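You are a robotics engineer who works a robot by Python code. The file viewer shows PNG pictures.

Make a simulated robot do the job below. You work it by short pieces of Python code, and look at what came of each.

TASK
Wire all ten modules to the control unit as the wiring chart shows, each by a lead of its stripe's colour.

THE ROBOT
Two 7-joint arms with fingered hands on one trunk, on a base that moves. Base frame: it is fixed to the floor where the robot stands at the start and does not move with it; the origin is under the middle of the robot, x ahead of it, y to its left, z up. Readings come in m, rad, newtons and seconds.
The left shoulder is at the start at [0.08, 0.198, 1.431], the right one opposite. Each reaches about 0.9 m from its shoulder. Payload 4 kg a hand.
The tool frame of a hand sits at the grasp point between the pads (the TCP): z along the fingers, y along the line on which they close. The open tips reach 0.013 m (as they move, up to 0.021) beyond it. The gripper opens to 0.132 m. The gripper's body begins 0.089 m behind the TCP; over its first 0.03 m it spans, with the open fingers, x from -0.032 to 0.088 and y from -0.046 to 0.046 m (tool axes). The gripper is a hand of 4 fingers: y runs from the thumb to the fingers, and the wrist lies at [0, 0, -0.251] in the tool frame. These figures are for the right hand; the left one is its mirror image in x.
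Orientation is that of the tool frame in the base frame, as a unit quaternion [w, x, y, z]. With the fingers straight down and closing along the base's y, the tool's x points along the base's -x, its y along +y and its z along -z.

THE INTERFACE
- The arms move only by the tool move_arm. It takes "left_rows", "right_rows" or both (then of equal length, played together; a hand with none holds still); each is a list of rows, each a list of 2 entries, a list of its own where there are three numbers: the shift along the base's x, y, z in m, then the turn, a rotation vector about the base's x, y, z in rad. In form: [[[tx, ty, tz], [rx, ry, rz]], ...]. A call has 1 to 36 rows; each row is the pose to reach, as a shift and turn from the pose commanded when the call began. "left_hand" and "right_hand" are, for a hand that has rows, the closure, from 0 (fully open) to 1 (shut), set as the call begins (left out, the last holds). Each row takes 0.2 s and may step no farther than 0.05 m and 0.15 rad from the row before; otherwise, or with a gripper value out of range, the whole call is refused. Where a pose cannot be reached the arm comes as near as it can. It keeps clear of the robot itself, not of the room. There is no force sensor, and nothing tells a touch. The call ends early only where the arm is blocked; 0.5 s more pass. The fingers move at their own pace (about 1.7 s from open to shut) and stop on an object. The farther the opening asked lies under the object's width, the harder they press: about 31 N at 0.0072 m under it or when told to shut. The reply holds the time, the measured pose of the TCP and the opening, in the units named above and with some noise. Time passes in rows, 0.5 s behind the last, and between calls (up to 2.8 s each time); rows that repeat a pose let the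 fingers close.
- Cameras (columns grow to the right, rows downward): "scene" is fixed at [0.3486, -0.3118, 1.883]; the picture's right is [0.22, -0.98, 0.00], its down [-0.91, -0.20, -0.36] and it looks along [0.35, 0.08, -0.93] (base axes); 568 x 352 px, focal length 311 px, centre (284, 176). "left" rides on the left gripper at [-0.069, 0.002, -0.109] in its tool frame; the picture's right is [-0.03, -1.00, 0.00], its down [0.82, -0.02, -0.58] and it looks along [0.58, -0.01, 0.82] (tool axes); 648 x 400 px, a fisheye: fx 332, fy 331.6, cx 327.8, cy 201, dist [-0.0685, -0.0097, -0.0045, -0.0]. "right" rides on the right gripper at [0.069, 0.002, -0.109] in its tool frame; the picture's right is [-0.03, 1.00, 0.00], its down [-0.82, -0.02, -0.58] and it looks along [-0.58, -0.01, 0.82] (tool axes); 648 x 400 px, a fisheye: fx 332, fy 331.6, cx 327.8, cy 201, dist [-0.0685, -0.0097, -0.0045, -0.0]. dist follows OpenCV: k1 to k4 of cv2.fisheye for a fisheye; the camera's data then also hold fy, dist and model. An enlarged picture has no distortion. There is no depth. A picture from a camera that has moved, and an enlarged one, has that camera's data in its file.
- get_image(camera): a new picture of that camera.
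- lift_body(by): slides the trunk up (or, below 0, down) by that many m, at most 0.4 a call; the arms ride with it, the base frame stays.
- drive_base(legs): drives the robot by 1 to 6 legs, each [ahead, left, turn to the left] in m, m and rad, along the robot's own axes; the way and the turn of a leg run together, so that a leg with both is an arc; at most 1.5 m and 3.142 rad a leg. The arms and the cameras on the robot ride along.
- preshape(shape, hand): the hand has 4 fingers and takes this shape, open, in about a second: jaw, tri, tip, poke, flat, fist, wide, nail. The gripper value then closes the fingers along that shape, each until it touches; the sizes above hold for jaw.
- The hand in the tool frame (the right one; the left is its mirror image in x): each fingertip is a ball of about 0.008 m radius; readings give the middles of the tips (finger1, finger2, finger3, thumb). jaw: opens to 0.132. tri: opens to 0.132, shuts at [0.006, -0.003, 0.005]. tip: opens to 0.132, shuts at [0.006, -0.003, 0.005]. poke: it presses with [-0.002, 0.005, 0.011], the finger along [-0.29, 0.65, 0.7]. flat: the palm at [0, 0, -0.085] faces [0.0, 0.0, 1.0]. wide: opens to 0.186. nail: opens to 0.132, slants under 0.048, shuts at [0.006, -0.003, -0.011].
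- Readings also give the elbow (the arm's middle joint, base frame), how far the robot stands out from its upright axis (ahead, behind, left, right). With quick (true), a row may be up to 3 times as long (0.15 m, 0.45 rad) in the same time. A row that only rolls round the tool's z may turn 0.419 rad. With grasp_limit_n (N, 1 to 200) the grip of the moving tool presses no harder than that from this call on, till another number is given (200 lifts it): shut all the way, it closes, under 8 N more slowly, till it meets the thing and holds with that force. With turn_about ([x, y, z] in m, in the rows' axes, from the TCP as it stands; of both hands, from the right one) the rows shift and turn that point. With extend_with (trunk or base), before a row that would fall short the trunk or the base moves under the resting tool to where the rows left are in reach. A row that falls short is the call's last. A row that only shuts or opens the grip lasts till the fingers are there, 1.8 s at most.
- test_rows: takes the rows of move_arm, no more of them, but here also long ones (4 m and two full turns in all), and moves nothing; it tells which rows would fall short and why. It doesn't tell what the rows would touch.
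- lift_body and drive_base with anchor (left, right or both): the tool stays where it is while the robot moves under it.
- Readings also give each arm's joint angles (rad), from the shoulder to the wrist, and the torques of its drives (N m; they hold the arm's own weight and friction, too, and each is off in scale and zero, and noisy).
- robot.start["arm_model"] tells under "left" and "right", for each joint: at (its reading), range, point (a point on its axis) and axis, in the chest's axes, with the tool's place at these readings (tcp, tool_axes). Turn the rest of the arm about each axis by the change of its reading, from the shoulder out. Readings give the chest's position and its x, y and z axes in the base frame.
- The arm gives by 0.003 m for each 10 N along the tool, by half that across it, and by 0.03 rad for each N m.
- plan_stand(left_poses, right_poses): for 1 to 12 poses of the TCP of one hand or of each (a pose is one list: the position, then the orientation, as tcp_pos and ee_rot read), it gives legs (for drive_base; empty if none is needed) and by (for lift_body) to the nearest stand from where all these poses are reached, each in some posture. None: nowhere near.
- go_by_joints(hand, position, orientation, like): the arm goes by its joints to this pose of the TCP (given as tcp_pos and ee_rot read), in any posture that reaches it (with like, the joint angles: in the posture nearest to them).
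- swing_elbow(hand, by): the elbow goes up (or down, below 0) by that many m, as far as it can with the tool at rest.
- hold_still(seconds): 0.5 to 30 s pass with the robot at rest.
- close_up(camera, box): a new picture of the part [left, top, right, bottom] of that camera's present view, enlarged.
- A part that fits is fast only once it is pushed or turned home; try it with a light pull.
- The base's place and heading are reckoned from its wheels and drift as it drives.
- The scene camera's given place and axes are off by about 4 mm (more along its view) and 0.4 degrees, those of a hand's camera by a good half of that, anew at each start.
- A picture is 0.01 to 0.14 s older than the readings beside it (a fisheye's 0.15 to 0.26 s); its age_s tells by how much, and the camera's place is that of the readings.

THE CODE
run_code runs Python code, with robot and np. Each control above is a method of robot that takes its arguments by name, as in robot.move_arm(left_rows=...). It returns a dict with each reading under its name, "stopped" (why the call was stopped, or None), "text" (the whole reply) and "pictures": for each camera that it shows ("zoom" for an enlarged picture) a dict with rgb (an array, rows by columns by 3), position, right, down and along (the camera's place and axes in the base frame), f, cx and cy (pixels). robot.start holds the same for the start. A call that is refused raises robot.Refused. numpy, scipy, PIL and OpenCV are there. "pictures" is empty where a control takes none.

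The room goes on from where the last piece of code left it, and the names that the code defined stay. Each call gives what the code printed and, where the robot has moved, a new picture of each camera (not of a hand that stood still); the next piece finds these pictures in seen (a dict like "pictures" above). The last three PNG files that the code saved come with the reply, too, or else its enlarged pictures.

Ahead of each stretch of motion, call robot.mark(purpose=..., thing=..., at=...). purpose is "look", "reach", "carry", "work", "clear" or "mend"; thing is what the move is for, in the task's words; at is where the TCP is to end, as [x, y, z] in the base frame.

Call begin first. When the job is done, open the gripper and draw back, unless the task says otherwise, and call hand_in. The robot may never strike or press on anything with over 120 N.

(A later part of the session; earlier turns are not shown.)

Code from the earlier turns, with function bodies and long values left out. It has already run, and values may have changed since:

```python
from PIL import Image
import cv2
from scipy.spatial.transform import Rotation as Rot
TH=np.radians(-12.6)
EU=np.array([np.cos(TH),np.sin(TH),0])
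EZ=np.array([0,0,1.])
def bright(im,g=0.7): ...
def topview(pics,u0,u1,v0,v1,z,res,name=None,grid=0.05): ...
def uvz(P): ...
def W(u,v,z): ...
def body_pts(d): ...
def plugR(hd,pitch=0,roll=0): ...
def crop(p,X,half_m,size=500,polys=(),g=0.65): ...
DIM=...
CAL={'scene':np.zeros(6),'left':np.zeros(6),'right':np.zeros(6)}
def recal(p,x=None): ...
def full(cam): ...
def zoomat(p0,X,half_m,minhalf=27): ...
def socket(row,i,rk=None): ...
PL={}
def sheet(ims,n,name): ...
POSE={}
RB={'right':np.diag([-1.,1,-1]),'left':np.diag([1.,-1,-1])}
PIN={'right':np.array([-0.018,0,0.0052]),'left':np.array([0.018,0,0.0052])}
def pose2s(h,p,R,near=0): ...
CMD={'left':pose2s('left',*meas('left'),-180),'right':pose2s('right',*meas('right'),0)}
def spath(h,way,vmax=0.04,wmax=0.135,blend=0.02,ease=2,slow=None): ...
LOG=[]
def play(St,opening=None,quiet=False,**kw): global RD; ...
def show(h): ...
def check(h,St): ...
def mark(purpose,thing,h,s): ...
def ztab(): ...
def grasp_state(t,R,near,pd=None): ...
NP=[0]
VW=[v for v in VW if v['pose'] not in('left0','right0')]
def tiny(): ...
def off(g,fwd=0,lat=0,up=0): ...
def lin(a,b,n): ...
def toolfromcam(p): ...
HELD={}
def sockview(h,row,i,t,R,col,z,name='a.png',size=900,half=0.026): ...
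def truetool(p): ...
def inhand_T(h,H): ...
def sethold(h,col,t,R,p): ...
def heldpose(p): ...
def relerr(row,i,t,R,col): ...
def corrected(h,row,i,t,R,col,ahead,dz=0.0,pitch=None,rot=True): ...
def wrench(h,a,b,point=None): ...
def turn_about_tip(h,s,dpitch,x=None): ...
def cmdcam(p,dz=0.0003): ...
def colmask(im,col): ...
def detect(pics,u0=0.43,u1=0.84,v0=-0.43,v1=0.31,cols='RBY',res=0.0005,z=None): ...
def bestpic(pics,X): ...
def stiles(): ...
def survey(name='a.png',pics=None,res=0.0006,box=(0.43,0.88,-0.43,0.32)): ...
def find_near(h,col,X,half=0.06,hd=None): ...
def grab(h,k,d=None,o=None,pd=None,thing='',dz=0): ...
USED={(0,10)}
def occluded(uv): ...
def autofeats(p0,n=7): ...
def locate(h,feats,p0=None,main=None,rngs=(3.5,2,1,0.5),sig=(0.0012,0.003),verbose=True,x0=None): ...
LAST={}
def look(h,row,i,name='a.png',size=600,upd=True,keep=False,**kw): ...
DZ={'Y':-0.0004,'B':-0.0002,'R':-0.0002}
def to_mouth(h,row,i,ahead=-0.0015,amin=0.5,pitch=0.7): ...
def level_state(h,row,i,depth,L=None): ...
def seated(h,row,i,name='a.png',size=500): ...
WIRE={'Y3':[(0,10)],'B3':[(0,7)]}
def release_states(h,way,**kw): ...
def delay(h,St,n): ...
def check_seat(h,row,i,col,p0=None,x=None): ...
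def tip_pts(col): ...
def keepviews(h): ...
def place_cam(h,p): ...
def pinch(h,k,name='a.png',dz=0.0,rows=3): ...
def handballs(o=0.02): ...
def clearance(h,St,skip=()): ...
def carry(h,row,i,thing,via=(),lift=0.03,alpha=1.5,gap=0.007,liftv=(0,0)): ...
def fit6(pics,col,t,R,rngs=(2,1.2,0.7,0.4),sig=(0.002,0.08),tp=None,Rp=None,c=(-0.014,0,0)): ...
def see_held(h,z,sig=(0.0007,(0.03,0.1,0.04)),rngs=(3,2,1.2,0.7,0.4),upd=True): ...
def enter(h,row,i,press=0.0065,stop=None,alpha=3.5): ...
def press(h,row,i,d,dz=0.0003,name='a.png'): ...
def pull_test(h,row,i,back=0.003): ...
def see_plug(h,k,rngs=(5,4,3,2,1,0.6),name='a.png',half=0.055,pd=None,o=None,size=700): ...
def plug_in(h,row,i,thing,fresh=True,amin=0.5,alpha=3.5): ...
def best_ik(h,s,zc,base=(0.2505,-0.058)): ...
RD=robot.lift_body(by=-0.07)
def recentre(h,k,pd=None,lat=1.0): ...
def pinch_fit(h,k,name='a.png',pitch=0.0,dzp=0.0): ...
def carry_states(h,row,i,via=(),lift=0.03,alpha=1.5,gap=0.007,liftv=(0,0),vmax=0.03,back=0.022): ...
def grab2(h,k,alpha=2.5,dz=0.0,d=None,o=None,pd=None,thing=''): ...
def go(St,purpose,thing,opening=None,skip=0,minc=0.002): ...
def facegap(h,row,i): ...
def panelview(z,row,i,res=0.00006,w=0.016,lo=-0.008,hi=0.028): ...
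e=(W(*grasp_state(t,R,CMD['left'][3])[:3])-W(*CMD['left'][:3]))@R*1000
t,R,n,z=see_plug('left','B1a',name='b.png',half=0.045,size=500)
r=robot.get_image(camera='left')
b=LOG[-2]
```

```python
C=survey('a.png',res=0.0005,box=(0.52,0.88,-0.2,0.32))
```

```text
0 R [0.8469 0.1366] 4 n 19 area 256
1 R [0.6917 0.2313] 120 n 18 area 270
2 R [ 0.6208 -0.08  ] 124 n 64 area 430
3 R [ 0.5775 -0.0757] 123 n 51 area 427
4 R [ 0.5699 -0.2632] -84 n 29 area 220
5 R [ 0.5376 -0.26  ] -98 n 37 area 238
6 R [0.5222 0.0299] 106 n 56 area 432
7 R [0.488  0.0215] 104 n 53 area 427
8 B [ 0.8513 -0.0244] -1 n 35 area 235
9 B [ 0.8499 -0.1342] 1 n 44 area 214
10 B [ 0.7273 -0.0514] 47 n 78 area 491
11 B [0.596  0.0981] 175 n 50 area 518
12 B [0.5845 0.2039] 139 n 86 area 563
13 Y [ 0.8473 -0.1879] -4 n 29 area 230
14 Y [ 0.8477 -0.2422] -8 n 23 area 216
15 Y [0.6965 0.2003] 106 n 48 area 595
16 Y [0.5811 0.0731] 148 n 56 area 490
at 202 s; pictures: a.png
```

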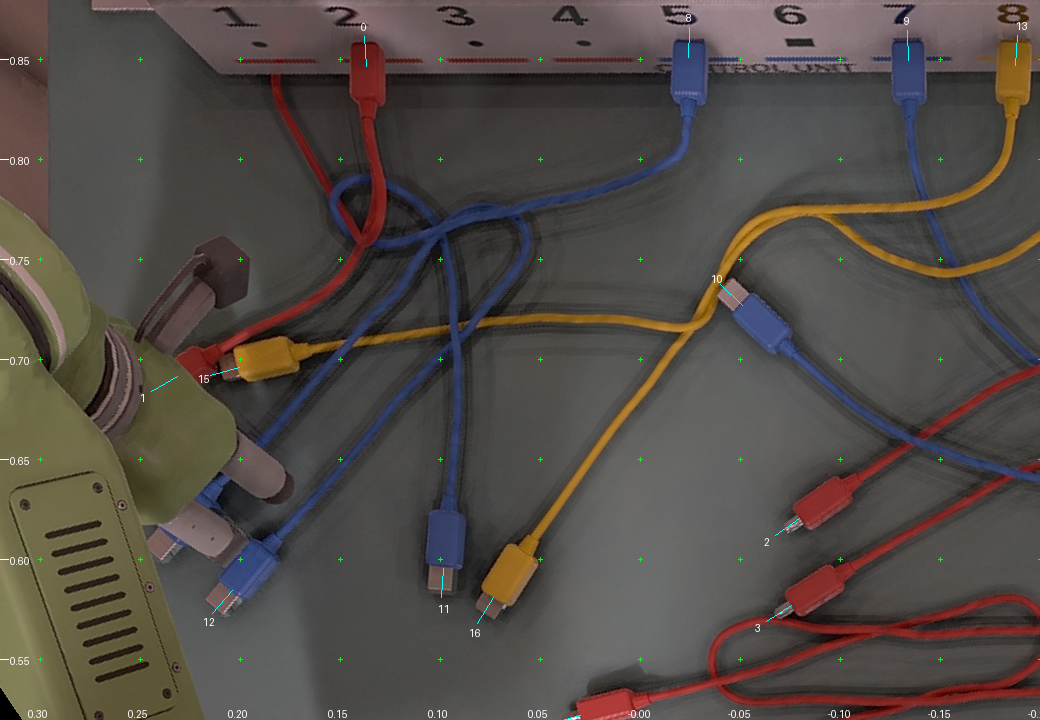

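```python
for k,j in dict(B2b=11,B1b=12,Y1b=15,Y2a=16,B3b=10).items(): PL[k]=(C[j]['t'],C[j]['R'])
SL=carry_states('left',0,6,via=[[0.69,0.16,0.95,100,2.5,0],[0.755,0.04,0.97,45,2.5,0],[0.77,-0.06,0.925,10,2.5,0]],lift=0.03)
if go({'left':SL},'carry','blue lead to port 6'): look('left',0,6,'a.png')
```

```text
end [ 0.8013 -0.0849  0.8879  0.6001  2.9338  0.2488] rows 23 clearance (0.0059, (0, 5), 22, 2) every row is in reach

left t=207.4 [ 0.8005 -0.0853  0.8878] [0.5 2.5 0.3] err mm [-0.8 -0.4 -0.1] deg [-0.1 -0.4  0. ] w=9.3 q [-0.48  0.24  0.56  1.    2.34  2.19  1.29]
locate [-0.4 -0.6 -0.2] +- [0.51 0.34 0.43] [-0.1  0.5  0.8] h0.6:28/0.1 s0.2:25/0.1 h0.1:24/0.2
held [20.44 -0.6  -4.65  0.11 -3.27  0.58] n 53 res 0.44
tip: ahead -9.39 left 0.24 up -1.60 | front face: ahead -22.39 left 0.13 up -1.40 | yaw 0.5 pitch -0.9 roll 1.1
hand-CMD [-1.8 -0.2 -0.3 -0.  -0.5  0.3]
at 207 s; pictures: scene, left, a.png
```

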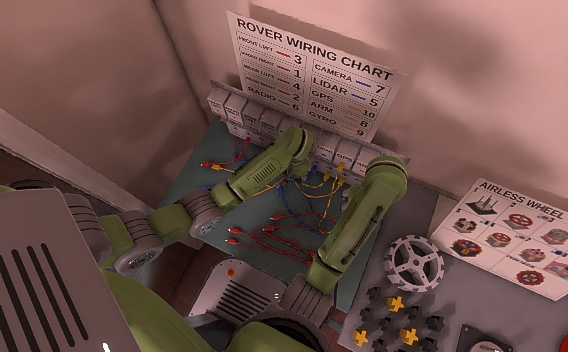

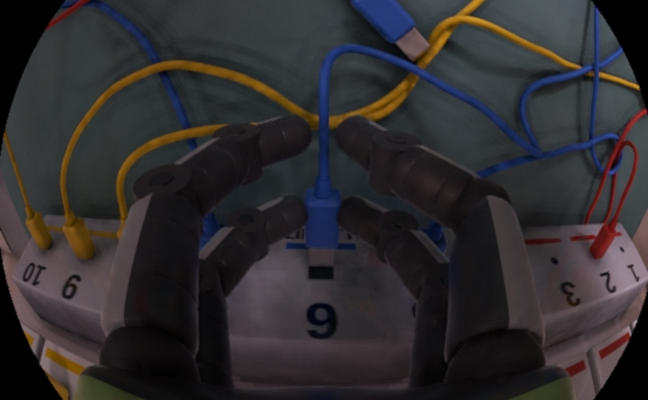

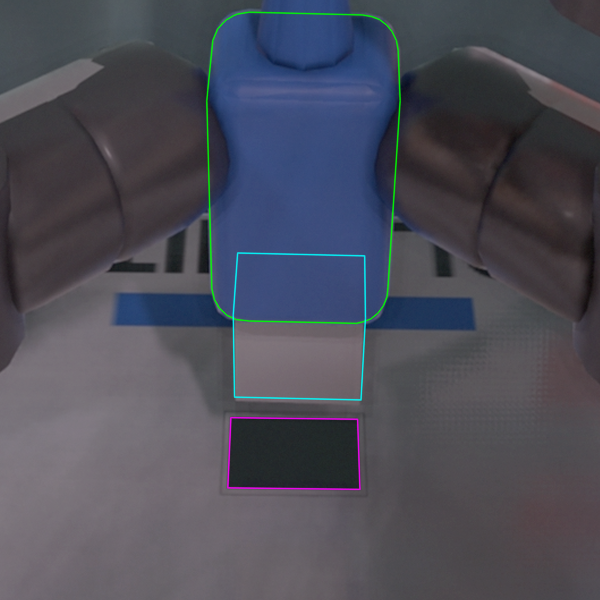

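```python
def look(h,row,i,name='a.png',size=600,upd=True,keep=False,**kw):
    p0=full(h);t,R=heldpose(p0);col=HELD[h]['col'];z=zoomat(p0,[t-0.024*R[:,0],socket(row,i)],0.017)
    x,V=locate(h,[(row,i)]+[f for f in autofeats(p0) if f!=(row,i)],p0,main=((row,i),z),**kw);recal(z,CAL[h]+x)
    t,R=see_held(h,z,upd=upd);a,f,e=relerr(row,i,t,R,col);tp=pose2s(h,*truetool(z),CMD[h][3]);print('hand-CMD',np.round((tp-CMD[h])*[1000,1000,1000,1,1,1],1))
    if keep:
        NP[0]+=1;pid='%s%d'%(h,NP[0]);POSE[pid]=x.copy()
        for v in V:
            if len(v['D'])>=22: VW.append(dict(p=v['p'],feat=v['f'],pose=pid))
    zw=zoomat(p0,[socket(row,i)+0.018*EZ],0.022);recal(zw,CAL[h]+x)
    pv=cv2.cvtColor(panelview(zw,row,i,0.0001,0.02,0.009,0.042),cv2.COLOR_RGB2GRAY).astype(np.float32)
    hole=[len(v['D']) for v in V if v['f']==(row,i)]
    if a[0]<0.0005 and ((row,i) not in TM or a[0]<-0.003 or max(hole+[0])>=22): TM[row,i]=pv
    im=sockview(h,row,i,t,R,col,z,name,size,0.028);LAST[h]=dict(t=t,R=R,z=z,a=a,f=f,e=e,im=im,tp=tp,pv=pv);return a,f,e
TM={}
def hp(g): return cv2.GaussianBlur(g,(0,0),2)-cv2.GaussianBlur(g,(0,0),14)
def label_shift(row,i,pv):
    T=hp(TM[row,i])[45:-45,70:-70];r=cv2.matchTemplate(hp(pv),T,cv2.TM_CCOEFF_NORMED);_,m,_,(x,y)=cv2.minMaxLoc(r)
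    return (70-x)*0.0001,(45-y)*0.0001,m
def seated(h,row,i,name='a.png',size=500):
    keep=LAST[h];a,f,e=look(h,row,i,name=name,size=size,upd=True);LAST[h]['base']=keep.get('base');LAST[h]['home']=keep.get('home')
    gap=-(f[0]+0.95*f[2]);g0=gap
    if (row,i) in TM:
        dv,dz,m=label_shift(row,i,LAST[h]['pv'])
        if m>0.6: gap+=0.95*dz
        print('label shift left %.1f up %.1f match %.2f'%(dv*1000,dz*1000,m))
    print('gap mm %.2f (raw %.2f)'%(gap*1000,g0*1000));return gap
if plug_in('left',0,6,'blue lead, plug into port 6'): WIRE['B1']=[(0,6)]
print(WIRE)
```

```text
locate [-0.4 -0.6 -0.2] +- [0.51 0.34 0.43] [-0.1  0.6  0.7] h0.6:28/0.1 s0.2:25/0.1 h0.1:24/0.2
held [20.62 -0.55 -4.77  0.27 -2.83  0.97] n 58 res 0.42
tip: ahead -9.22 left 0.31 up -1.61 | front face: ahead -22.22 left 0.17 up -1.51 | yaw 0.6 pitch -0.4 roll 1.5
hand-CMD [-1.8 -0.2 -0.3 -0.1 -0.5  0.3]
left t=208.6 [ 0.8085 -0.085   0.8894] [ 0.1  3.6 -1.1] err mm [-0.5 -0.3  0.8] deg [ 0.1 -0.5  0.2] w=9.3 q [-0.47  0.24  0.54  1.02  2.38  2.15  1.29]
locate [1.2 0.9 0. ] +- [0.27 0.18 0.34] [ 0.8 -0.6  1.5] h0.6:16/0.0 s1.8:28/0.2 s0.2:25/0.1 h0.1:24/0.2
held [20.68 -0.35 -4.8   0.48 -2.84  0.3 ] n 53 res 0.60
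tip: ahead 0.02 left 1.65 up -0.66 | front face: ahead -12.97 left 1.56 up -0.82 | yaw 0.4 pitch 0.7 roll -0.7
hand-CMD [-0.4  1.1 -0.8  0.1 -0.5  0.3]
CHECK at mouth
{'Y3': [(0, 10), (1, 8)], 'B3': [(0, 7)], 'R1': [(0, 2)], 'Y1': [(0, 8)], 'Y2': [(0, 9)], 'B2': [(0, 5)]}
at 209 s; pictures: scene, left, a.png
```

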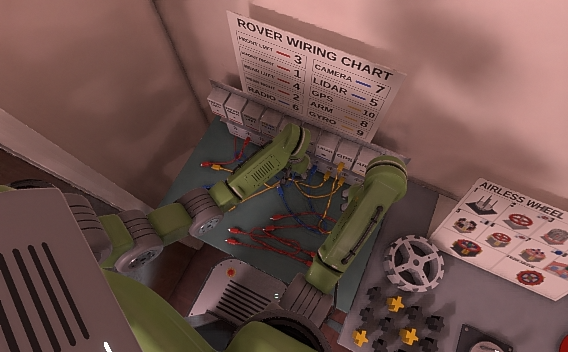

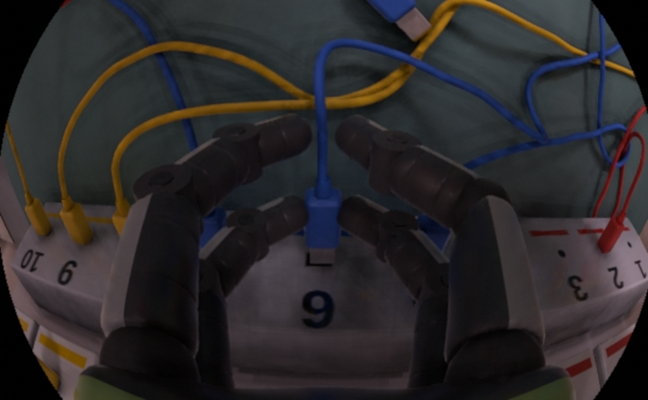

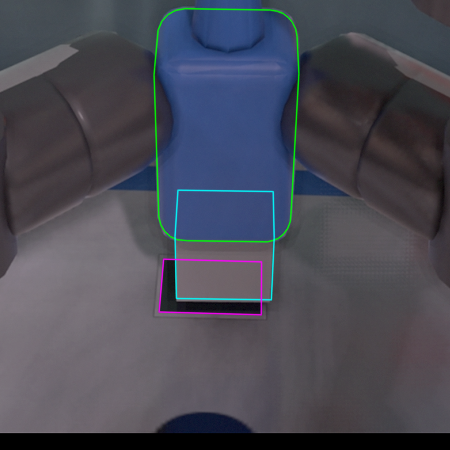

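```python
a,f,e=look('left',0,6,None)
s=CMD['left']+[-0.0012-a[0],-a[1],DZ['B']-a[2],0,0,0];play({'left':[s,s]})
if plug_in('left',0,6,'blue lead, plug into port 6'): WIRE['B1']=[(0,6)]
print(WIRE)
```

```text
locate [1.2 0.9 0. ] +- [0.27 0.18 0.34] [ 0.8 -0.6  1.5] h0.6:16/0.1 s1.8:28/0.2 s0.2:25/0.1 h0.1:24/0.2
held [20.75 -0.38 -4.85  0.4  -2.67 -0.06] n 54 res 0.56
tip: ahead 0.09 left 1.61 up -0.66 | front face: ahead -12.91 left 1.53 up -0.86 | yaw 0.3 pitch 0.9 roll -1.0
hand-CMD [-0.4  1.1 -0.8  0.1 -0.5  0.3]
left t=209.2 [ 0.8069 -0.0871  0.8893] [ 0.1  3.6 -1.1] err mm [-0.8 -0.8  0.2] deg [ 0.1 -0.5  0.2] w=9.4 q [-0.47  0.24  0.55  1.02  2.38  2.15  1.3 ]
locate [ 1.7  0.3 -0. ] +- [0.28 0.18 0.34] [-1.6 -0.7  0.2] h0.6:15/0.1 s1.8:28/0.3 s0.2:25/0.1 h0.1:24/0.2
held [20.82 -0.51 -4.78  0.34 -2.47  0.01] n 55 res 0.49
tip: ahead -0.67 left 0.61 up 0.05 | front face: ahead -13.67 left 0.54 up -0.21 | yaw 0.3 pitch 1.1 roll -1.0
hand-CMD [ 0.1  1.9 -0.7  0.1 -0.4  0.3]
left t=211.7 [ 0.8246 -0.0876  0.8906] [ 0.1  3.5 -1. ] err mm [-3.6 -0.9  0.7] deg [ 0.1 -0.6  0.3] w=8.4 q [-0.45  0.32  0.5   0.95  2.41  2.11  1.3 ]
force [ 6.6 -1.  -1.7]
locate [-0.1  0.1  0.1] +- [0.22 0.21 0.33] [1.4 1.  1.2] h0.6:14/0.1 s1.4:24/0.1 h1.4:24/0.2 s0.2:25/0.2 h0.1:24/0.1
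held [21.44 -0.47 -3.7  -0.6  -0.37 -0.07] n 11 res 1.30
tip: ahead 16.59 left -2.30 up 2.52 | front face: ahead 3.61 left -2.15 up 1.84 | yaw -0.7 pitch 3.0 roll -1.0
hand-CMD [-3.7 -0.4 -0.5  0.1 -0.7  0.3]
label shift left 0.0 up 0.0 match 0.98
gap mm -5.36 (raw -5.36)
locate [ 2.6 -0.4  0.7] +- [0.22 0.22 0.33] [-0.1 -0.4  0.1] h0.6:14/0.1 s1.4:23/0.1 h1.4:24/0.2 s0.2:25/0.1 h0.1:24/0.1
held [21.71 -0.6  -3.12 -0.42  0.62 -0.52] n 5 res 3.01
tip: ahead 15.52 left -1.79 up 3.78 | front face: ahead 2.56 left -1.69 up 2.81 | yaw -0.4 pitch 4.3 roll -1.5
hand-CMD [ 0.7  0.1 -0.2  0.1 -0.4  0.3]
label shift left 0.0 up 0.0 match 0.98
gap mm -5.23 (raw -5.23)
pull force [-0.  -0.1  0.2] hand moved mm -1.3
SEATED 0 6
{'Y3': [(0, 10), (1, 8)], 'B3': [(0, 7)], 'R1': [(0, 2)], 'Y1': [(0, 8)], 'Y2': [(0, 9)], 'B2': [(0, 5)], 'B1': [(0, 6)]}
at 213 s; pictures: scene, left, a.png
```

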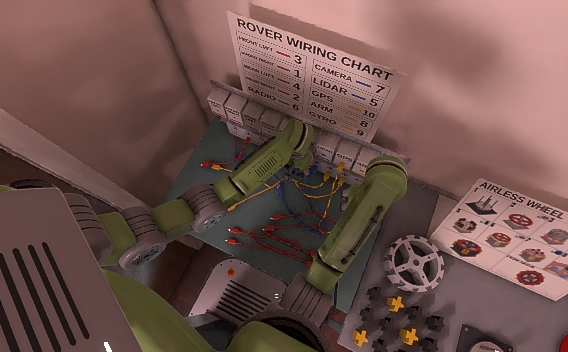

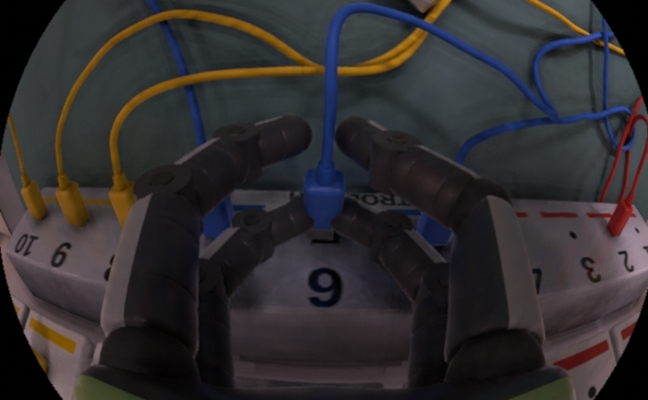

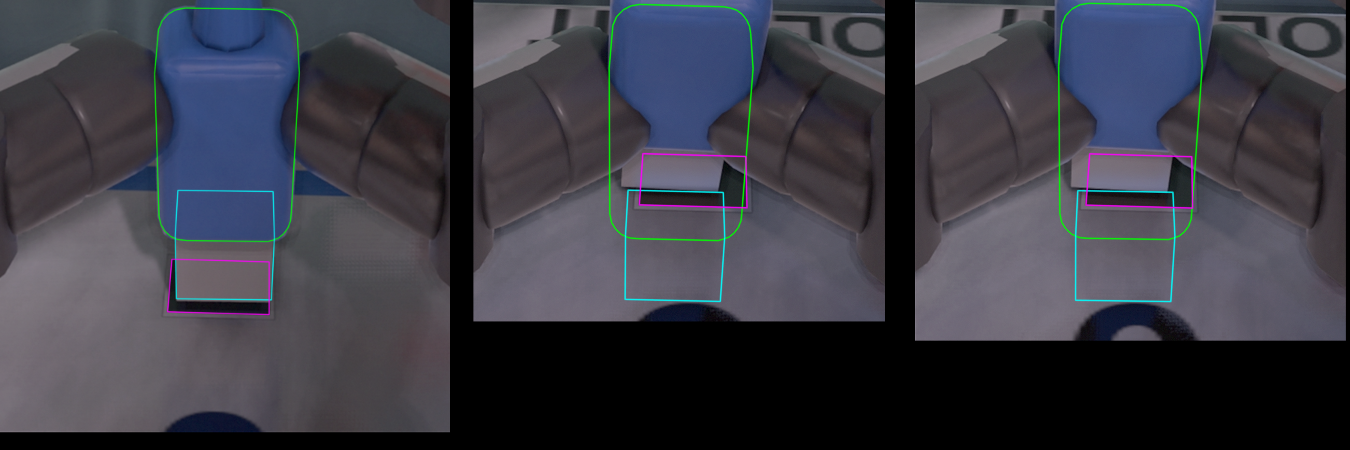

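```python
USED.discard((0,6));WIRE.pop('B1',None)
show('left');print(RD['left_fingertips'])
p0=full('left');c=W(*CMD['left'][:3]);z=zoomat(p0,[c-0.02*EU,socket(0,6)],0.02)
x,V=locate('left',[(0,6)]+[f for f in autofeats(p0) if f!=(0,6)],p0);recal(z,CAL['left']+x)
pt,Rt=truetool(z);res=[]
for dx in (0.002,0.004,0.006):
  for pit in (-25,-15,-8,0,8):
    B=RB['left'];Rh=B@plugR(0,np.radians(pit));th=PIN['left']+Rh@np.array([dx,-0.0005,-0.0035])
    t6,R6,n,e,sd=fit6([z],'B',pt+Rt@th,Rt@Rh,(3,2,1.2,0.7,0.4),(0.003,0.2));res.append((n,e,t6,R6))
res.sort(key=lambda r:-r[0])
for n,e,t6,R6 in res[:5]: print(n,round(e,2),inhand_T('left',dict(t=Rt.T@(t6-pt),R=Rt.T@R6)))
n,e,t6,R6=res[0];relerr(0,6,t6,R6,'B')
Image.fromarray(crop(z,t6-0.012*R6[:,0],0.034,900,[(t6+body_pts(DIM['B'])@R6.T,(0,255,0),True),(t6+tip_pts('B')@R6.T,(0,255,255),True)])).save('a.png')
pr=full('right');zr=zoomat(pr,[c],0.04)
if zr is not None: Image.fromarray(bright(zr['rgb'])).save('b.png')
ps=full('scene');zs=zoomat(ps,[c],0.04);Image.fromarray(bright(zs['rgb'])).save('c.png')
```

```text
left t=212.8 [ 0.8222 -0.087   0.8905] [ 0.1  3.6 -1.1] err mm [-0.3 -0.3  0.6] deg [ 0.1 -0.5  0.2] w=8.5 q [-0.46  0.3   0.51  0.97  2.4   2.12  1.3 ]
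[[-0.0176, 0.0113, 0.0056], [0.0172, 0.0111, 0.0044], [0.0179, -0.0102, 0.0033], [-0.0185, -0.0123, 0.0045]]
locate [ 2.1 -0.7  0.6] +- [0.58 0.48 0.36] [ 0.7 -1.  -1.1] s1.4:23/0.2 h1.4:24/0.3 s0.2:25/0.3 h0.1:24/0.2
58 0.46 [  7.14  -0.74  -4.83  -1.71 -17.31   0.5 ]
58 0.43 [  7.22  -0.76  -4.91  -1.77 -17.2    0.43]
51 0.86 [  3.55  -0.63 -10.98  -1.76 -36.2    0.98]
39 0.57 [ 4.5  -0.92  0.11 -2.73 -2.57  0.43]
39 0.5 [ 4.6  -0.92  0.04 -2.75 -2.19  0.69]
tip: ahead 0.32 left -2.62 up -2.91 | front face: ahead -12.31 left -2.16 up 0.16 | yaw -2.1 pitch -13.6 roll -0.4
at 213 s; pictures: a.png, b.png, c.png
```

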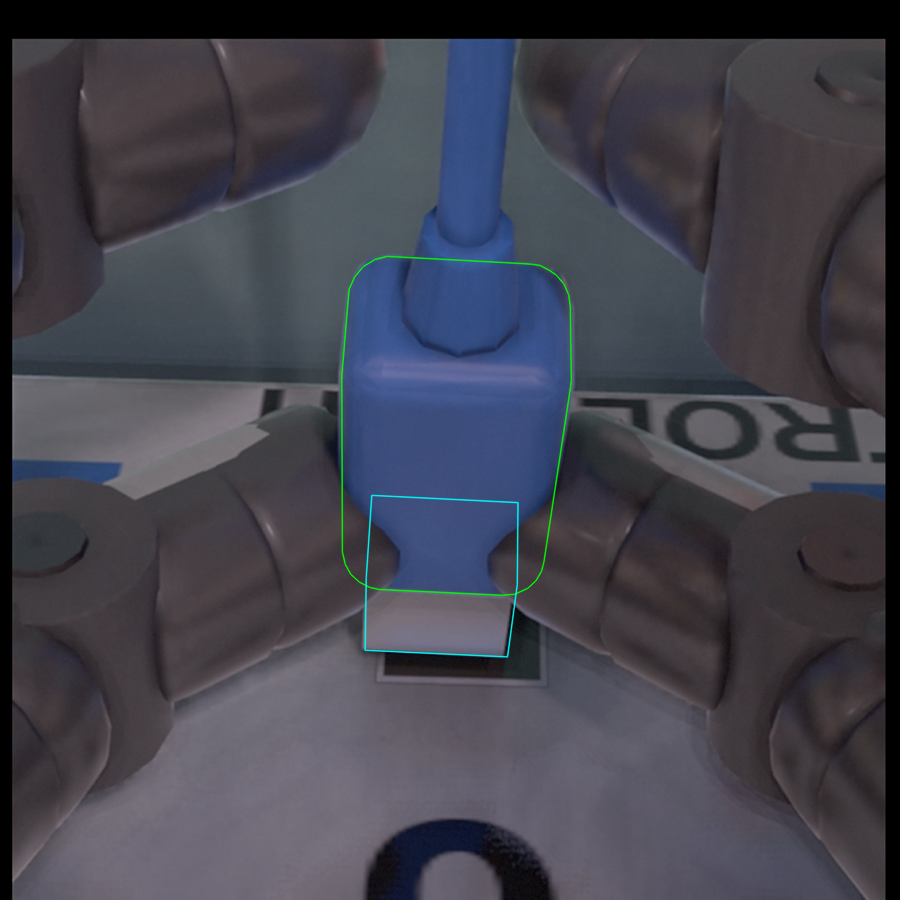

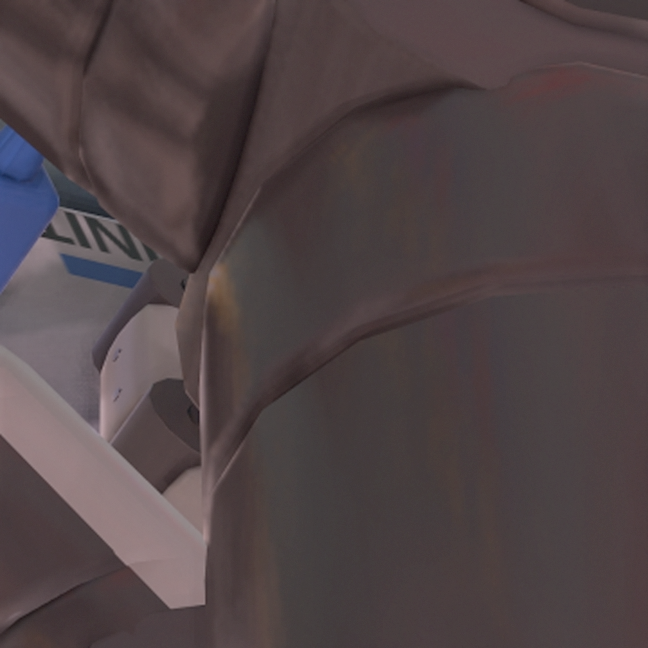

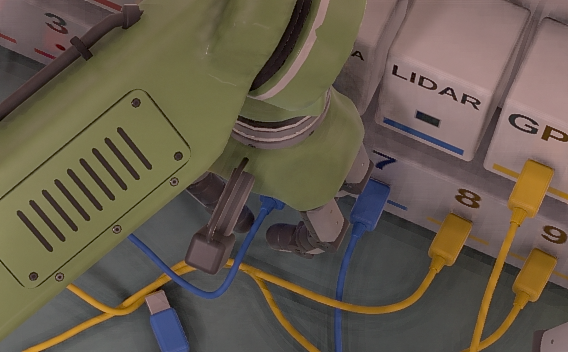

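```python
for l in LOG[-16:]:
    print(l['time'],l['left_width'],(np.array(l['left_fingertips'])*1000).round(1).tolist(),wrench('left',LOG[-3],l)[0].round(1))
for l in LOG[-24:-12]:
    print(l['time'],l['right_width'],(np.array(l['right_fingertips'])*1000).round(1).tolist())
tiny()
```

```text
176.2 0.0232 [[-17.3, 20.3, 5.1], [18.0, 19.7, 6.2], [17.9, -20.1, 5.1], [-18.4, -19.8, 5.6]] [-3.6  0.8 -4.6]
178.5 0.0088 [[-17.5, 11.9, 5.3], [17.6, 14.2, 6.7], [18.9, -14.1, 5.1], [-19.2, -11.8, 5.2]] [-2.9  0.3 -4.7]
184.9 0.0087 [[-17.5, 11.9, 5.3], [18.7, 12.7, 4.6], [17.7, -12.5, 5.0], [-19.2, -11.8, 5.2]] [ 0.9 -0.9 -2.9]
187.0 0.0087 [[-17.5, 11.9, 5.3], [18.7, 12.7, 4.6], [17.7, -12.5, 5.0], [-19.2, -11.8, 5.2]] [ 1.  -1.  -2.2]
189.7 0.0084 [[-17.5, 11.9, 5.3], [18.7, 12.7, 4.6], [17.7, -12.5, 5.0], [-19.2, -11.8, 5.2]] [ 9.3 -1.1 -0.6]
190.7 0.0075 [[-17.5, 11.9, 5.3], [18.7, 12.7, 4.6], [17.7, -12.5, 5.0], [-17.9, -12.3, 5.3]] [-2.4  0.3  2.1]
192.1 0.0075 [[-17.5, 11.9, 5.3], [18.7, 12.7, 4.6], [17.7, -12.5, 5.0], [-19.2, -11.9, 6.4]] [14.7 -1.2 -0.1]
192.9 0.01 [[-17.5, 11.9, 5.3], [18.7, 12.7, 4.6], [17.7, -12.5, 5.0], [-17.9, -11.4, 5.0]] [-1.2 -0.2  1.3]
198.6 0.0231 [[-18.2, 19.9, 4.7], [17.7, 19.9, 4.8], [18.6, -19.4, 5.8], [-18.2, -19.7, 5.0]] [-6.7  0.  -3. ]
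200.8 0.0229 [[-18.4, 19.6, 5.0], [17.7, 19.9, 4.8], [17.6, -19.9, 4.8], [-18.2, -19.7, 5.0]] [-3.2 -0.  -8. ]
202.3 0.0094 [[-18.2, 4.1, 1.2], [17.6, 13.1, 5.1], [17.4, -12.9, 4.8], [-17.9, -6.0, 1.7]] [-4.2  0.5 -5. ]
207.4 0.0093 [[-17.6, 11.3, 5.6], [18.1, 13.2, 5.5], [17.4, -12.9, 4.8], [-18.5, -12.3, 4.5]] [ 0.9 -0.6 -0.9]
208.6 0.0093 [[-17.6, 11.3, 5.6], [18.2, 13.3, 5.3], [18.2, -12.5, 6.2], [-18.5, -12.3, 4.5]] [ 0.1 -0.2 -0.2]
209.2 0.0094 [[-17.6, 11.3, 5.6], [18.2, 13.3, 5.3], [17.8, -12.3, 4.8], [-18.5, -12.3, 4.5]] [0. 0. 0.]
211.7 0.0084 [[-17.6, 11.3, 5.6], [17.9, 10.5, 3.8], [18.0, -10.5, 5.0], [-18.5, -12.3, 4.5]] [ 6.6 -1.  -1.7]
212.8 0.0085 [[-17.6, 11.3, 5.6], [17.2, 11.1, 4.4], [17.9, -10.2, 3.3], [-18.5, -12.3, 4.5]] [-0.  -0.1  0.2]
158.2 0.0078 [[18.0, 11.9, 4.9], [-18.8, 13.8, 6.1], [-17.9, -14.0, 5.6], [18.1, -11.7, 6.0]]
159.3 0.0076 [[18.0, 11.9, 4.9], [-18.8, 13.8, 6.1], [-17.9, -14.0, 5.6], [18.1, -11.7, 6.0]]
163.6 0.0077 [[18.0, 11.9, 4.9], [-17.5, 12.6, 5.3], [-17.6, -12.8, 6.0], [18.1, -11.7, 6.0]]
167.2 0.0076 [[18.0, 11.9, 4.9], [-17.5, 12.6, 5.3], [-18.1, -13.5, 4.8], [18.1, -11.7, 6.0]]
169.9 0.0076 [[18.0, 11.9, 4.9], [-17.5, 12.6, 5.3], [-18.1, -13.5, 4.8], [18.1, -11.7, 6.0]]
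170.9 0.0076 [[18.0, 11.9, 4.9], [-17.5, 12.6, 5.3], [-18.1, -13.5, 4.8], [18.1, -11.7, 6.0]]
174.3 0.0228 [[17.5, 19.7, 5.2], [-17.7, 19.8, 5.8], [-18.5, -20.1, 4.6], [18.2, -19.6, 5.4]]
175.6 0.0228 [[17.5, 19.7, 5.2], [-17.7, 19.8, 5.8], [-18.5, -20.1, 4.6], [18.2, -19.6, 5.4]]
176.2 0.0228 [[17.5, 19.7, 5.2], [-17.7, 19.8, 5.8], [-18.5, -20.1, 4.6], [18.2, -19.6, 5.4]]
178.5 0.0228 [[17.5, 19.7, 5.2], [-17.7, 19.8, 5.8], [-18.5, -20.1, 4.6], [18.2, -19.6, 5.4]]
184.9 0.0228 [[17.5, 19.7, 5.2], [-17.7, 19.8, 5.8], [-18.5, -20.1, 4.6], [18.2, -19.6, 5.4]]
187.0 0.0228 [[17.5, 19.7, 5.2], [-17.7, 19.8, 5.8], [-18.5, -20.1, 4.6], [18.2, -19.6, 5.4]]
at 213 s; pictures: none, as the robot has not moved
```

```python
sethold('left','B',t6,R6,z)
def settle(s=0.5):
    global RD
    RD=robot.hold_still(seconds=s);LOG.append({x:y for x,y in RD.items() if x!='pictures'})
c=CMD['left'];s=c+[-0.0045,0,0,0,0,0]
mark('mend','blue lead, line its plug up again at port 6','left',s)
play({'left':lin(c,s,2)});settle()
print(RD['left_fingertips'])
look('left',0,6,'a.png')
```

```text
left t=213.7 [ 0.8169 -0.0866  0.889 ] [ 0.1  3.6 -1.1] err mm [-1.1  0.  -0.9] deg [ 0.1 -0.5  0.2] w=8.4 q [-0.46  0.28  0.52  0.98  2.4   2.13  1.3 ]
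[[-0.0176, 0.0113, 0.0056], [0.0172, 0.0111, 0.0044], [0.018, -0.0107, 0.0048], [-0.0185, -0.0123, 0.0045]]
locate [ 1.6  0.6 -0.2] +- [0.49 0.32 0.42] [ 1.1 -1.6  0.3] h0.6:28/0.3 s0.2:25/0.2 h0.1:24/0.2
held [  7.05  -0.81  -4.91  -1.71 -17.05   0.64] n 55 res 0.57
tip: ahead -4.97 left -2.64 up -3.72 | front face: ahead -17.61 left -2.19 up -0.72 | yaw -2.0 pitch -13.4 roll -0.3
hand-CMD [-0.4 -0.2 -1.   0.1 -0.4  0.3]
at 214 s; pictures: scene, left, a.png
```

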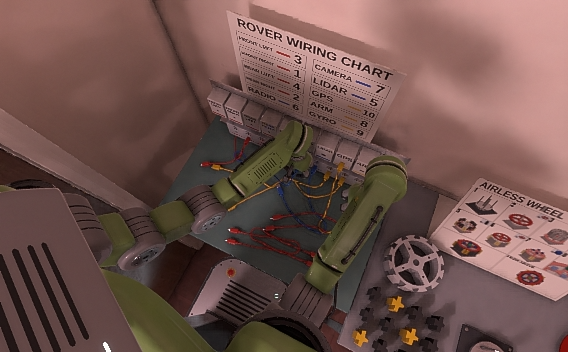

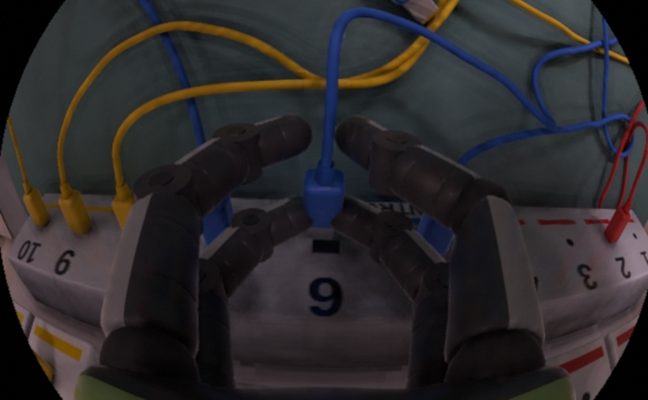

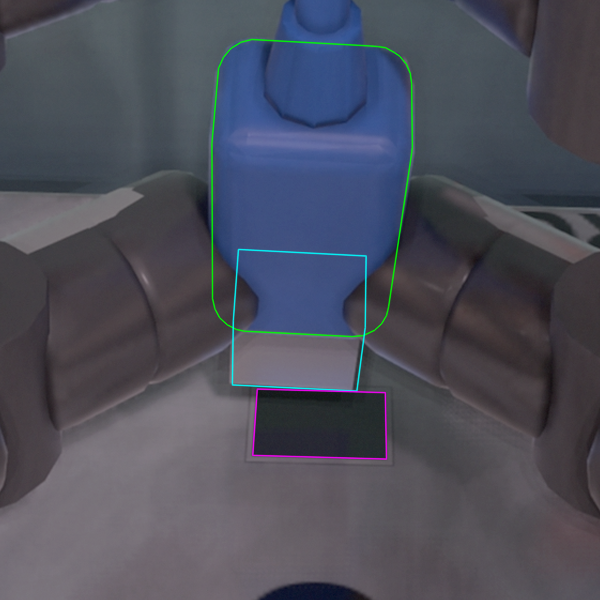

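```python
L=LAST['left'];s=corrected('left',0,6,L['t'],L['R'],'B',-0.003,DZ['B'],0.0);print(s)
St=np.array(lin(CMD['left'],s+[-0.001,0,0,0,0,0],5)+[s])
print(clearance('left',St),clearance('left',s+[0.016,0,0,0,0,0]),check('left',np.r_[St,[s+[0.02,0,0,0,0,0]]])[:60])
if go({'left':St},'mend','blue lead, line its plug up again at port 6',minc=0.001):
    settle();look('left',0,6,'a.png')
```

```text
[ 0.8188 -0.0848  0.8886  2.0621 17.421  -1.4461]
(0.0044, (0, 5), 4, 2) (-0.0014, 'rack', 0, 8) every row is in reach
left fingertips at the last pose, as n
left t=215.9 [ 0.8179 -0.0843  0.8895] [ 2.  17.2 -1.2] err mm [-0.9  0.5  0.8] deg [-0.1 -0.2  0.3] w=8.5 q [-0.52  0.1   0.52  1.22  2.39  1.9   1.5 ]
locate [ 0.3 -0.3  0. ] +- [0.24 0.17 0.38] [ 1.  -0.3  0.1] h0.6:19/0.3 s1.8:28/0.3 s0.2:28/0.2 h0.1:24/0.1
held [  6.65  -1.04  -5.59  -3.07 -19.66  -0.59] n 62 res 0.47
tip: ahead -3.62 left -0.49 up -0.67 | front face: ahead -16.61 left -0.14 up -0.13 | yaw -1.5 pitch -2.4 roll -0.8
hand-CMD [-0.9 -0.  -0.2 -0.1 -0.2  0.2]
at 217 s; pictures: scene, left, a.png
```

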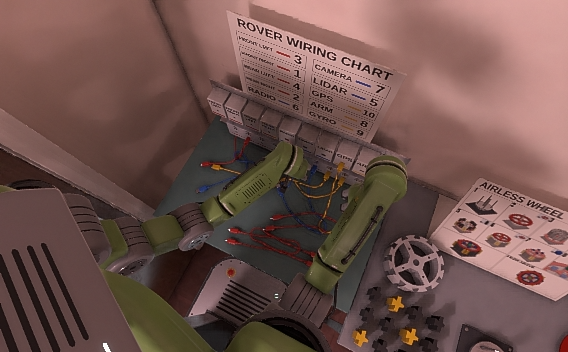

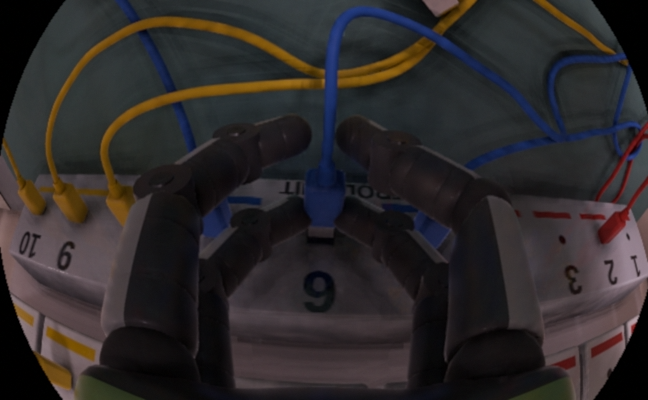

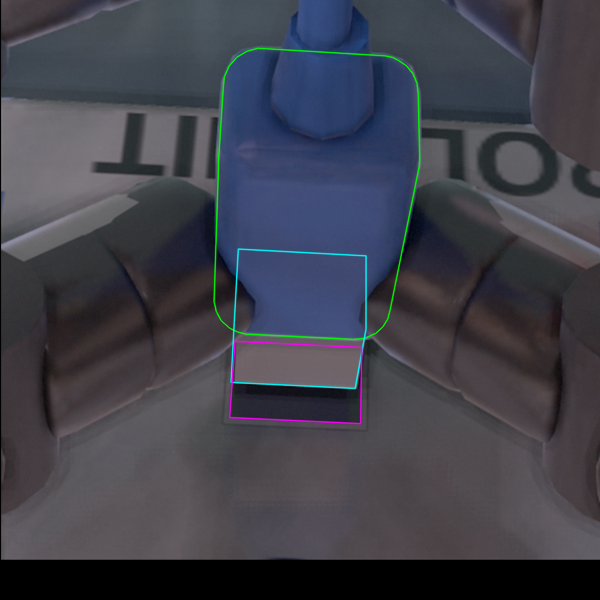

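```python
L=LAST['left'];s=corrected('left',0,6,L['t'],L['R'],'B',-0.002,DZ['B'],-1.0);s[5]=CMD['left'][5];print(s-CMD['left'])
base=LOG[-1];s2=s+[0.0045,0,0,0,0,0]
mark('mend','blue lead, plug into port 6','left',s2)
play({'left':[s,s]+lin(s,s2,3)});settle();print(wrench('left',base,LOG[-1])[0].round(1));look('left',0,6,'a.png')
```

```text
[ 0.0015 -0.0001 -0.      1.2575  1.447   0.    ]
left t=218.1 [ 0.8239 -0.0857  0.8879] [ 3.1 18.5 -1.6] err mm [-1.  -0.8 -0.7] deg [-0.2 -0.4 -0.1] w=8.4 q [-0.52  0.11  0.5   1.22  2.4   1.86  1.54]
[-0.4  0.4  0.9]
locate [ 1.3  0.5 -0.1] +- [0.23 0.17 0.37] [ 0.3 -0.3  0.2] h0.6:13/0.1 s1.8:28/0.3 s0.2:28/0.1 h0.1:24/0.1
held [  5.76  -0.98  -5.97  -3.76 -28.06   2.76] n 55 res 1.15
tip: ahead 1.53 left 0.12 up -3.34 | front face: ahead -11.28 left 0.36 up -1.19 | yaw -1.1 pitch -9.5 roll 2.6
hand-CMD [-1.   0.4 -0.8 -0.1 -0.4 -0. ]
at 219 s; pictures: scene, left, a.png
```

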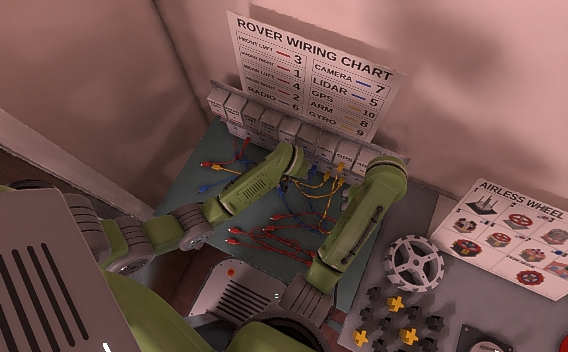

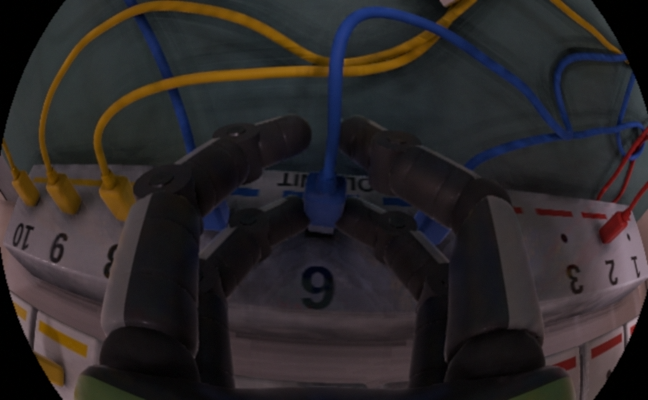

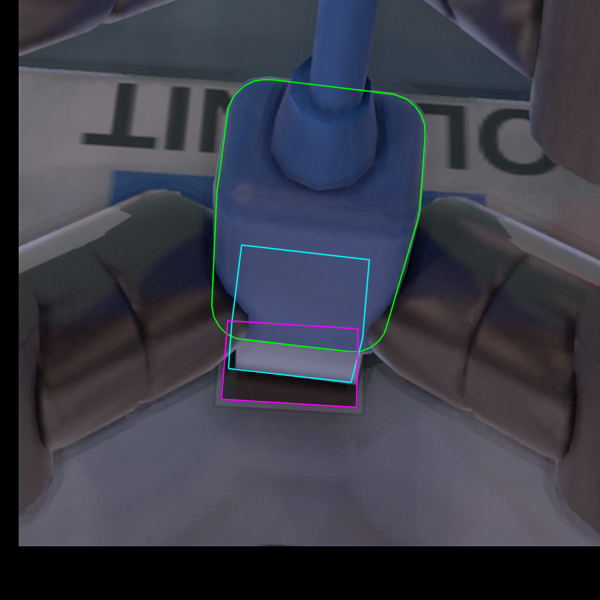

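```python
c=CMD['left'];put=np.array([0.678,-0.038,ztab()+0.0098,-18,2.5,0])
SL=spath('left',[c+[-0.02,0,0.003,0,0,0],[0.75,-0.065,0.90,-8,10,0],put+[0,0,0.035,0,0,0],put],vmax=0.02,wmax=0.1,blend=0.01,slow=(0.012,0.004))
print(len(SL))
if go({'left':SL},'mend','blue lead, set its plug down to grip it anew',minc=0.001):
    settle()
    p0=full('left');t,R=heldpose(p0);z=zoomat(p0,t-0.012*R[:,0],0.04);Image.fromarray(bright(z['rgb'])).save('a.png');print(wrench('left',LOG[-4],LOG[-1])[0].round(1))
```

```text
13
left t=222.6 [ 0.6769 -0.039   0.8513] [-18.1   2.2   0.1] err mm [-1.1 -1.   1.4] deg [-0.1 -0.3  0.1] w=10.0 q [-0.5  -0.28  0.69  1.41  2.34  2.22  0.96]
[-2.8  0.6 -5.8]
at 224 s; pictures: scene, left, a.png
```

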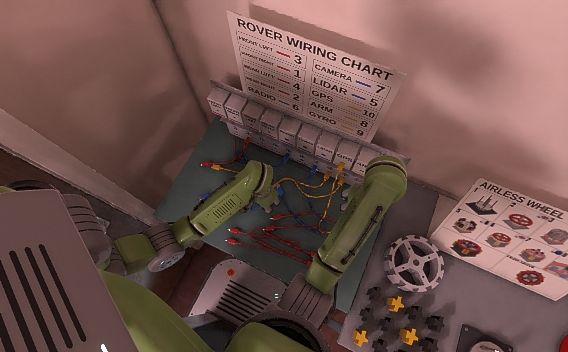

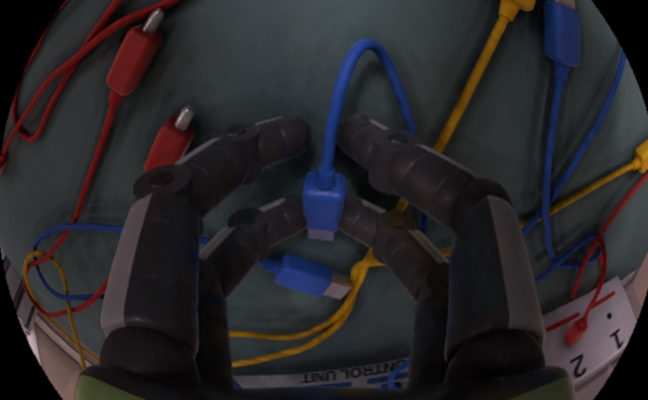

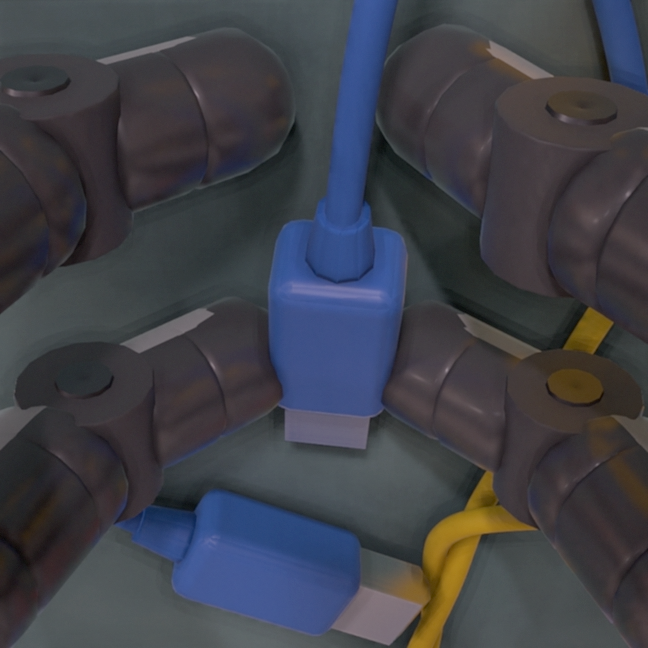

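```python
c=CMD['left'];s=off(c,-0.0105,0,0.0012)
play({'left':[c,c,off(c,-0.005,0,0.0012),s]},{'left':0.0235});settle()
PL['B1a']=(W(*off(c,0.009)[:2],ztab()+0.0065),plugR(TH+np.radians(c[3]-3)))
t,R,n,z=see_plug('left','B1a',name=None,half=0.045)
best=None
for pit in (0,8,16):
    R3=R@Rot.from_rotvec([0,np.radians(pit),0]).as_matrix();o=fit6([z],'B',t+0.013*np.sin(np.radians(pit))*EZ*0.5,R3,(3,2,1.2,0.7,0.4),(0.003,0.15));print(pit,o[2],round(o[3],2),uvz(o[0]).round(4),Rot.from_matrix(plugR(TH).T@o[1]).as_euler('ZYX',degrees=True).round(1))
    if best is None or o[2]>best[2]: best=o
t6,R6=best[:2];print('pinch pt in plug frame',(R6.T@(W(*CMD['left'][:3])-t6)*1000).round(1))
Image.fromarray(crop(z,t6-0.02*R6[:,0],0.045,700,[(t6+body_pts(DIM['B'])@R6.T,(0,255,0),True),(t6+tip_pts('B')@R6.T,(0,255,255),True)])).save('a.png')
```

```text
left t=225.5 [ 0.6672 -0.0366  0.8514] [-18.1   2.2   0.1] err mm [-0.8 -1.9  0.3] deg [-0.1 -0.3  0.1] w=24.0 q [-0.5  -0.32  0.7   1.44  2.33  2.23  0.96]
B1a left [ 0.6776 -0.0476] hd -27.8 moved [-8.9 -6.8] n 49 res 0.07 | free dz -3.1 ypr [-0.4 -1.1  2.8] 44
0 47 1.22 [ 0.6801 -0.0483  0.8438] [-28.2  -1.    1.8]
8 47 1.57 [ 0.6814 -0.0484  0.8413] [-27.5   9.    5.6]
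16 46 1.2 [ 0.6786 -0.0472  0.8438] [-26.1  13.5   7.4]
pinch pt in plug frame [-16.9   6.5   7.4]
at 226 s; pictures: scene, left, a.png
```

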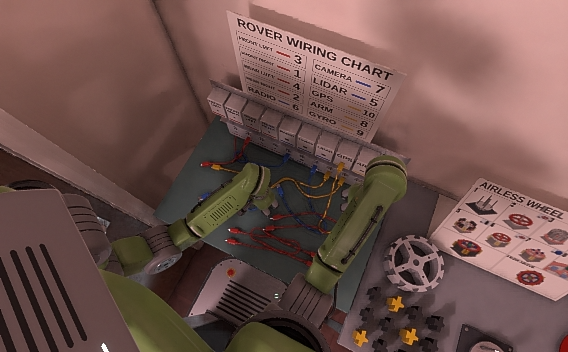

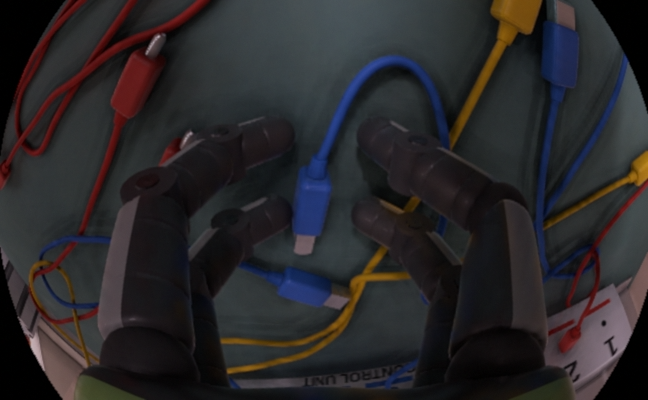

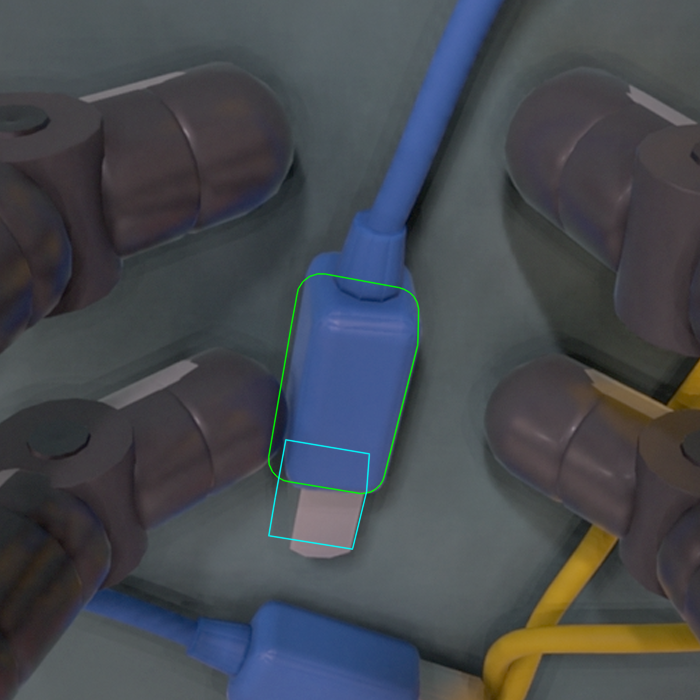

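```python
res=[]
for ro in (-110,-90,-70):
    R3=plugR(TH+np.radians(-27),0,np.radians(ro));o=fit6([z],'B',W(0.6795,-0.0478,ztab()+0.008),R3,(3,2,1.2,0.7,0.4),(0.002,0.12));res.append(o)
    print(ro,o[2],round(o[3],2),uvz(o[0]).round(4),Rot.from_matrix(plugR(TH).T@o[1]).as_euler('ZYX',degrees=True).round(1))
t6,R6=max(res,key=lambda o:o[2])[:2];print(ztab())
im1=crop(z,t6-0.02*R6[:,0],0.045,600,[(t6+body_pts(DIM['B'])@R6.T,(0,255,0),True),(t6+tip_pts('B')@R6.T,(0,255,255),True)])
p0=cmdcam(full('left'));im2=np.array(topview([p0],0.56,0.80,-0.13,0.11,ztab()+0.004,0.0004))
sheet([im1,im2],2,'a.png')
pr=full('right');zr=zoomat(pr,[t6-0.03*R6[:,0]],0.06)
if zr is not None: Image.fromarray(bright(zr['rgb'])).save('b.png')
```

```text
-110 83 0.42 [ 0.6752 -0.0459  0.8489] [-28.2  -3.4 -97.4]
-90 58 0.7 [ 0.6776 -0.0468  0.8437] [-26.9  14.9 -96.8]
-70 52 1.25 [ 0.6783 -0.0456  0.8437] [-25.2  20.3 -80.6]
0.8400643684263336
at 226 s; pictures: a.png, b.png
```

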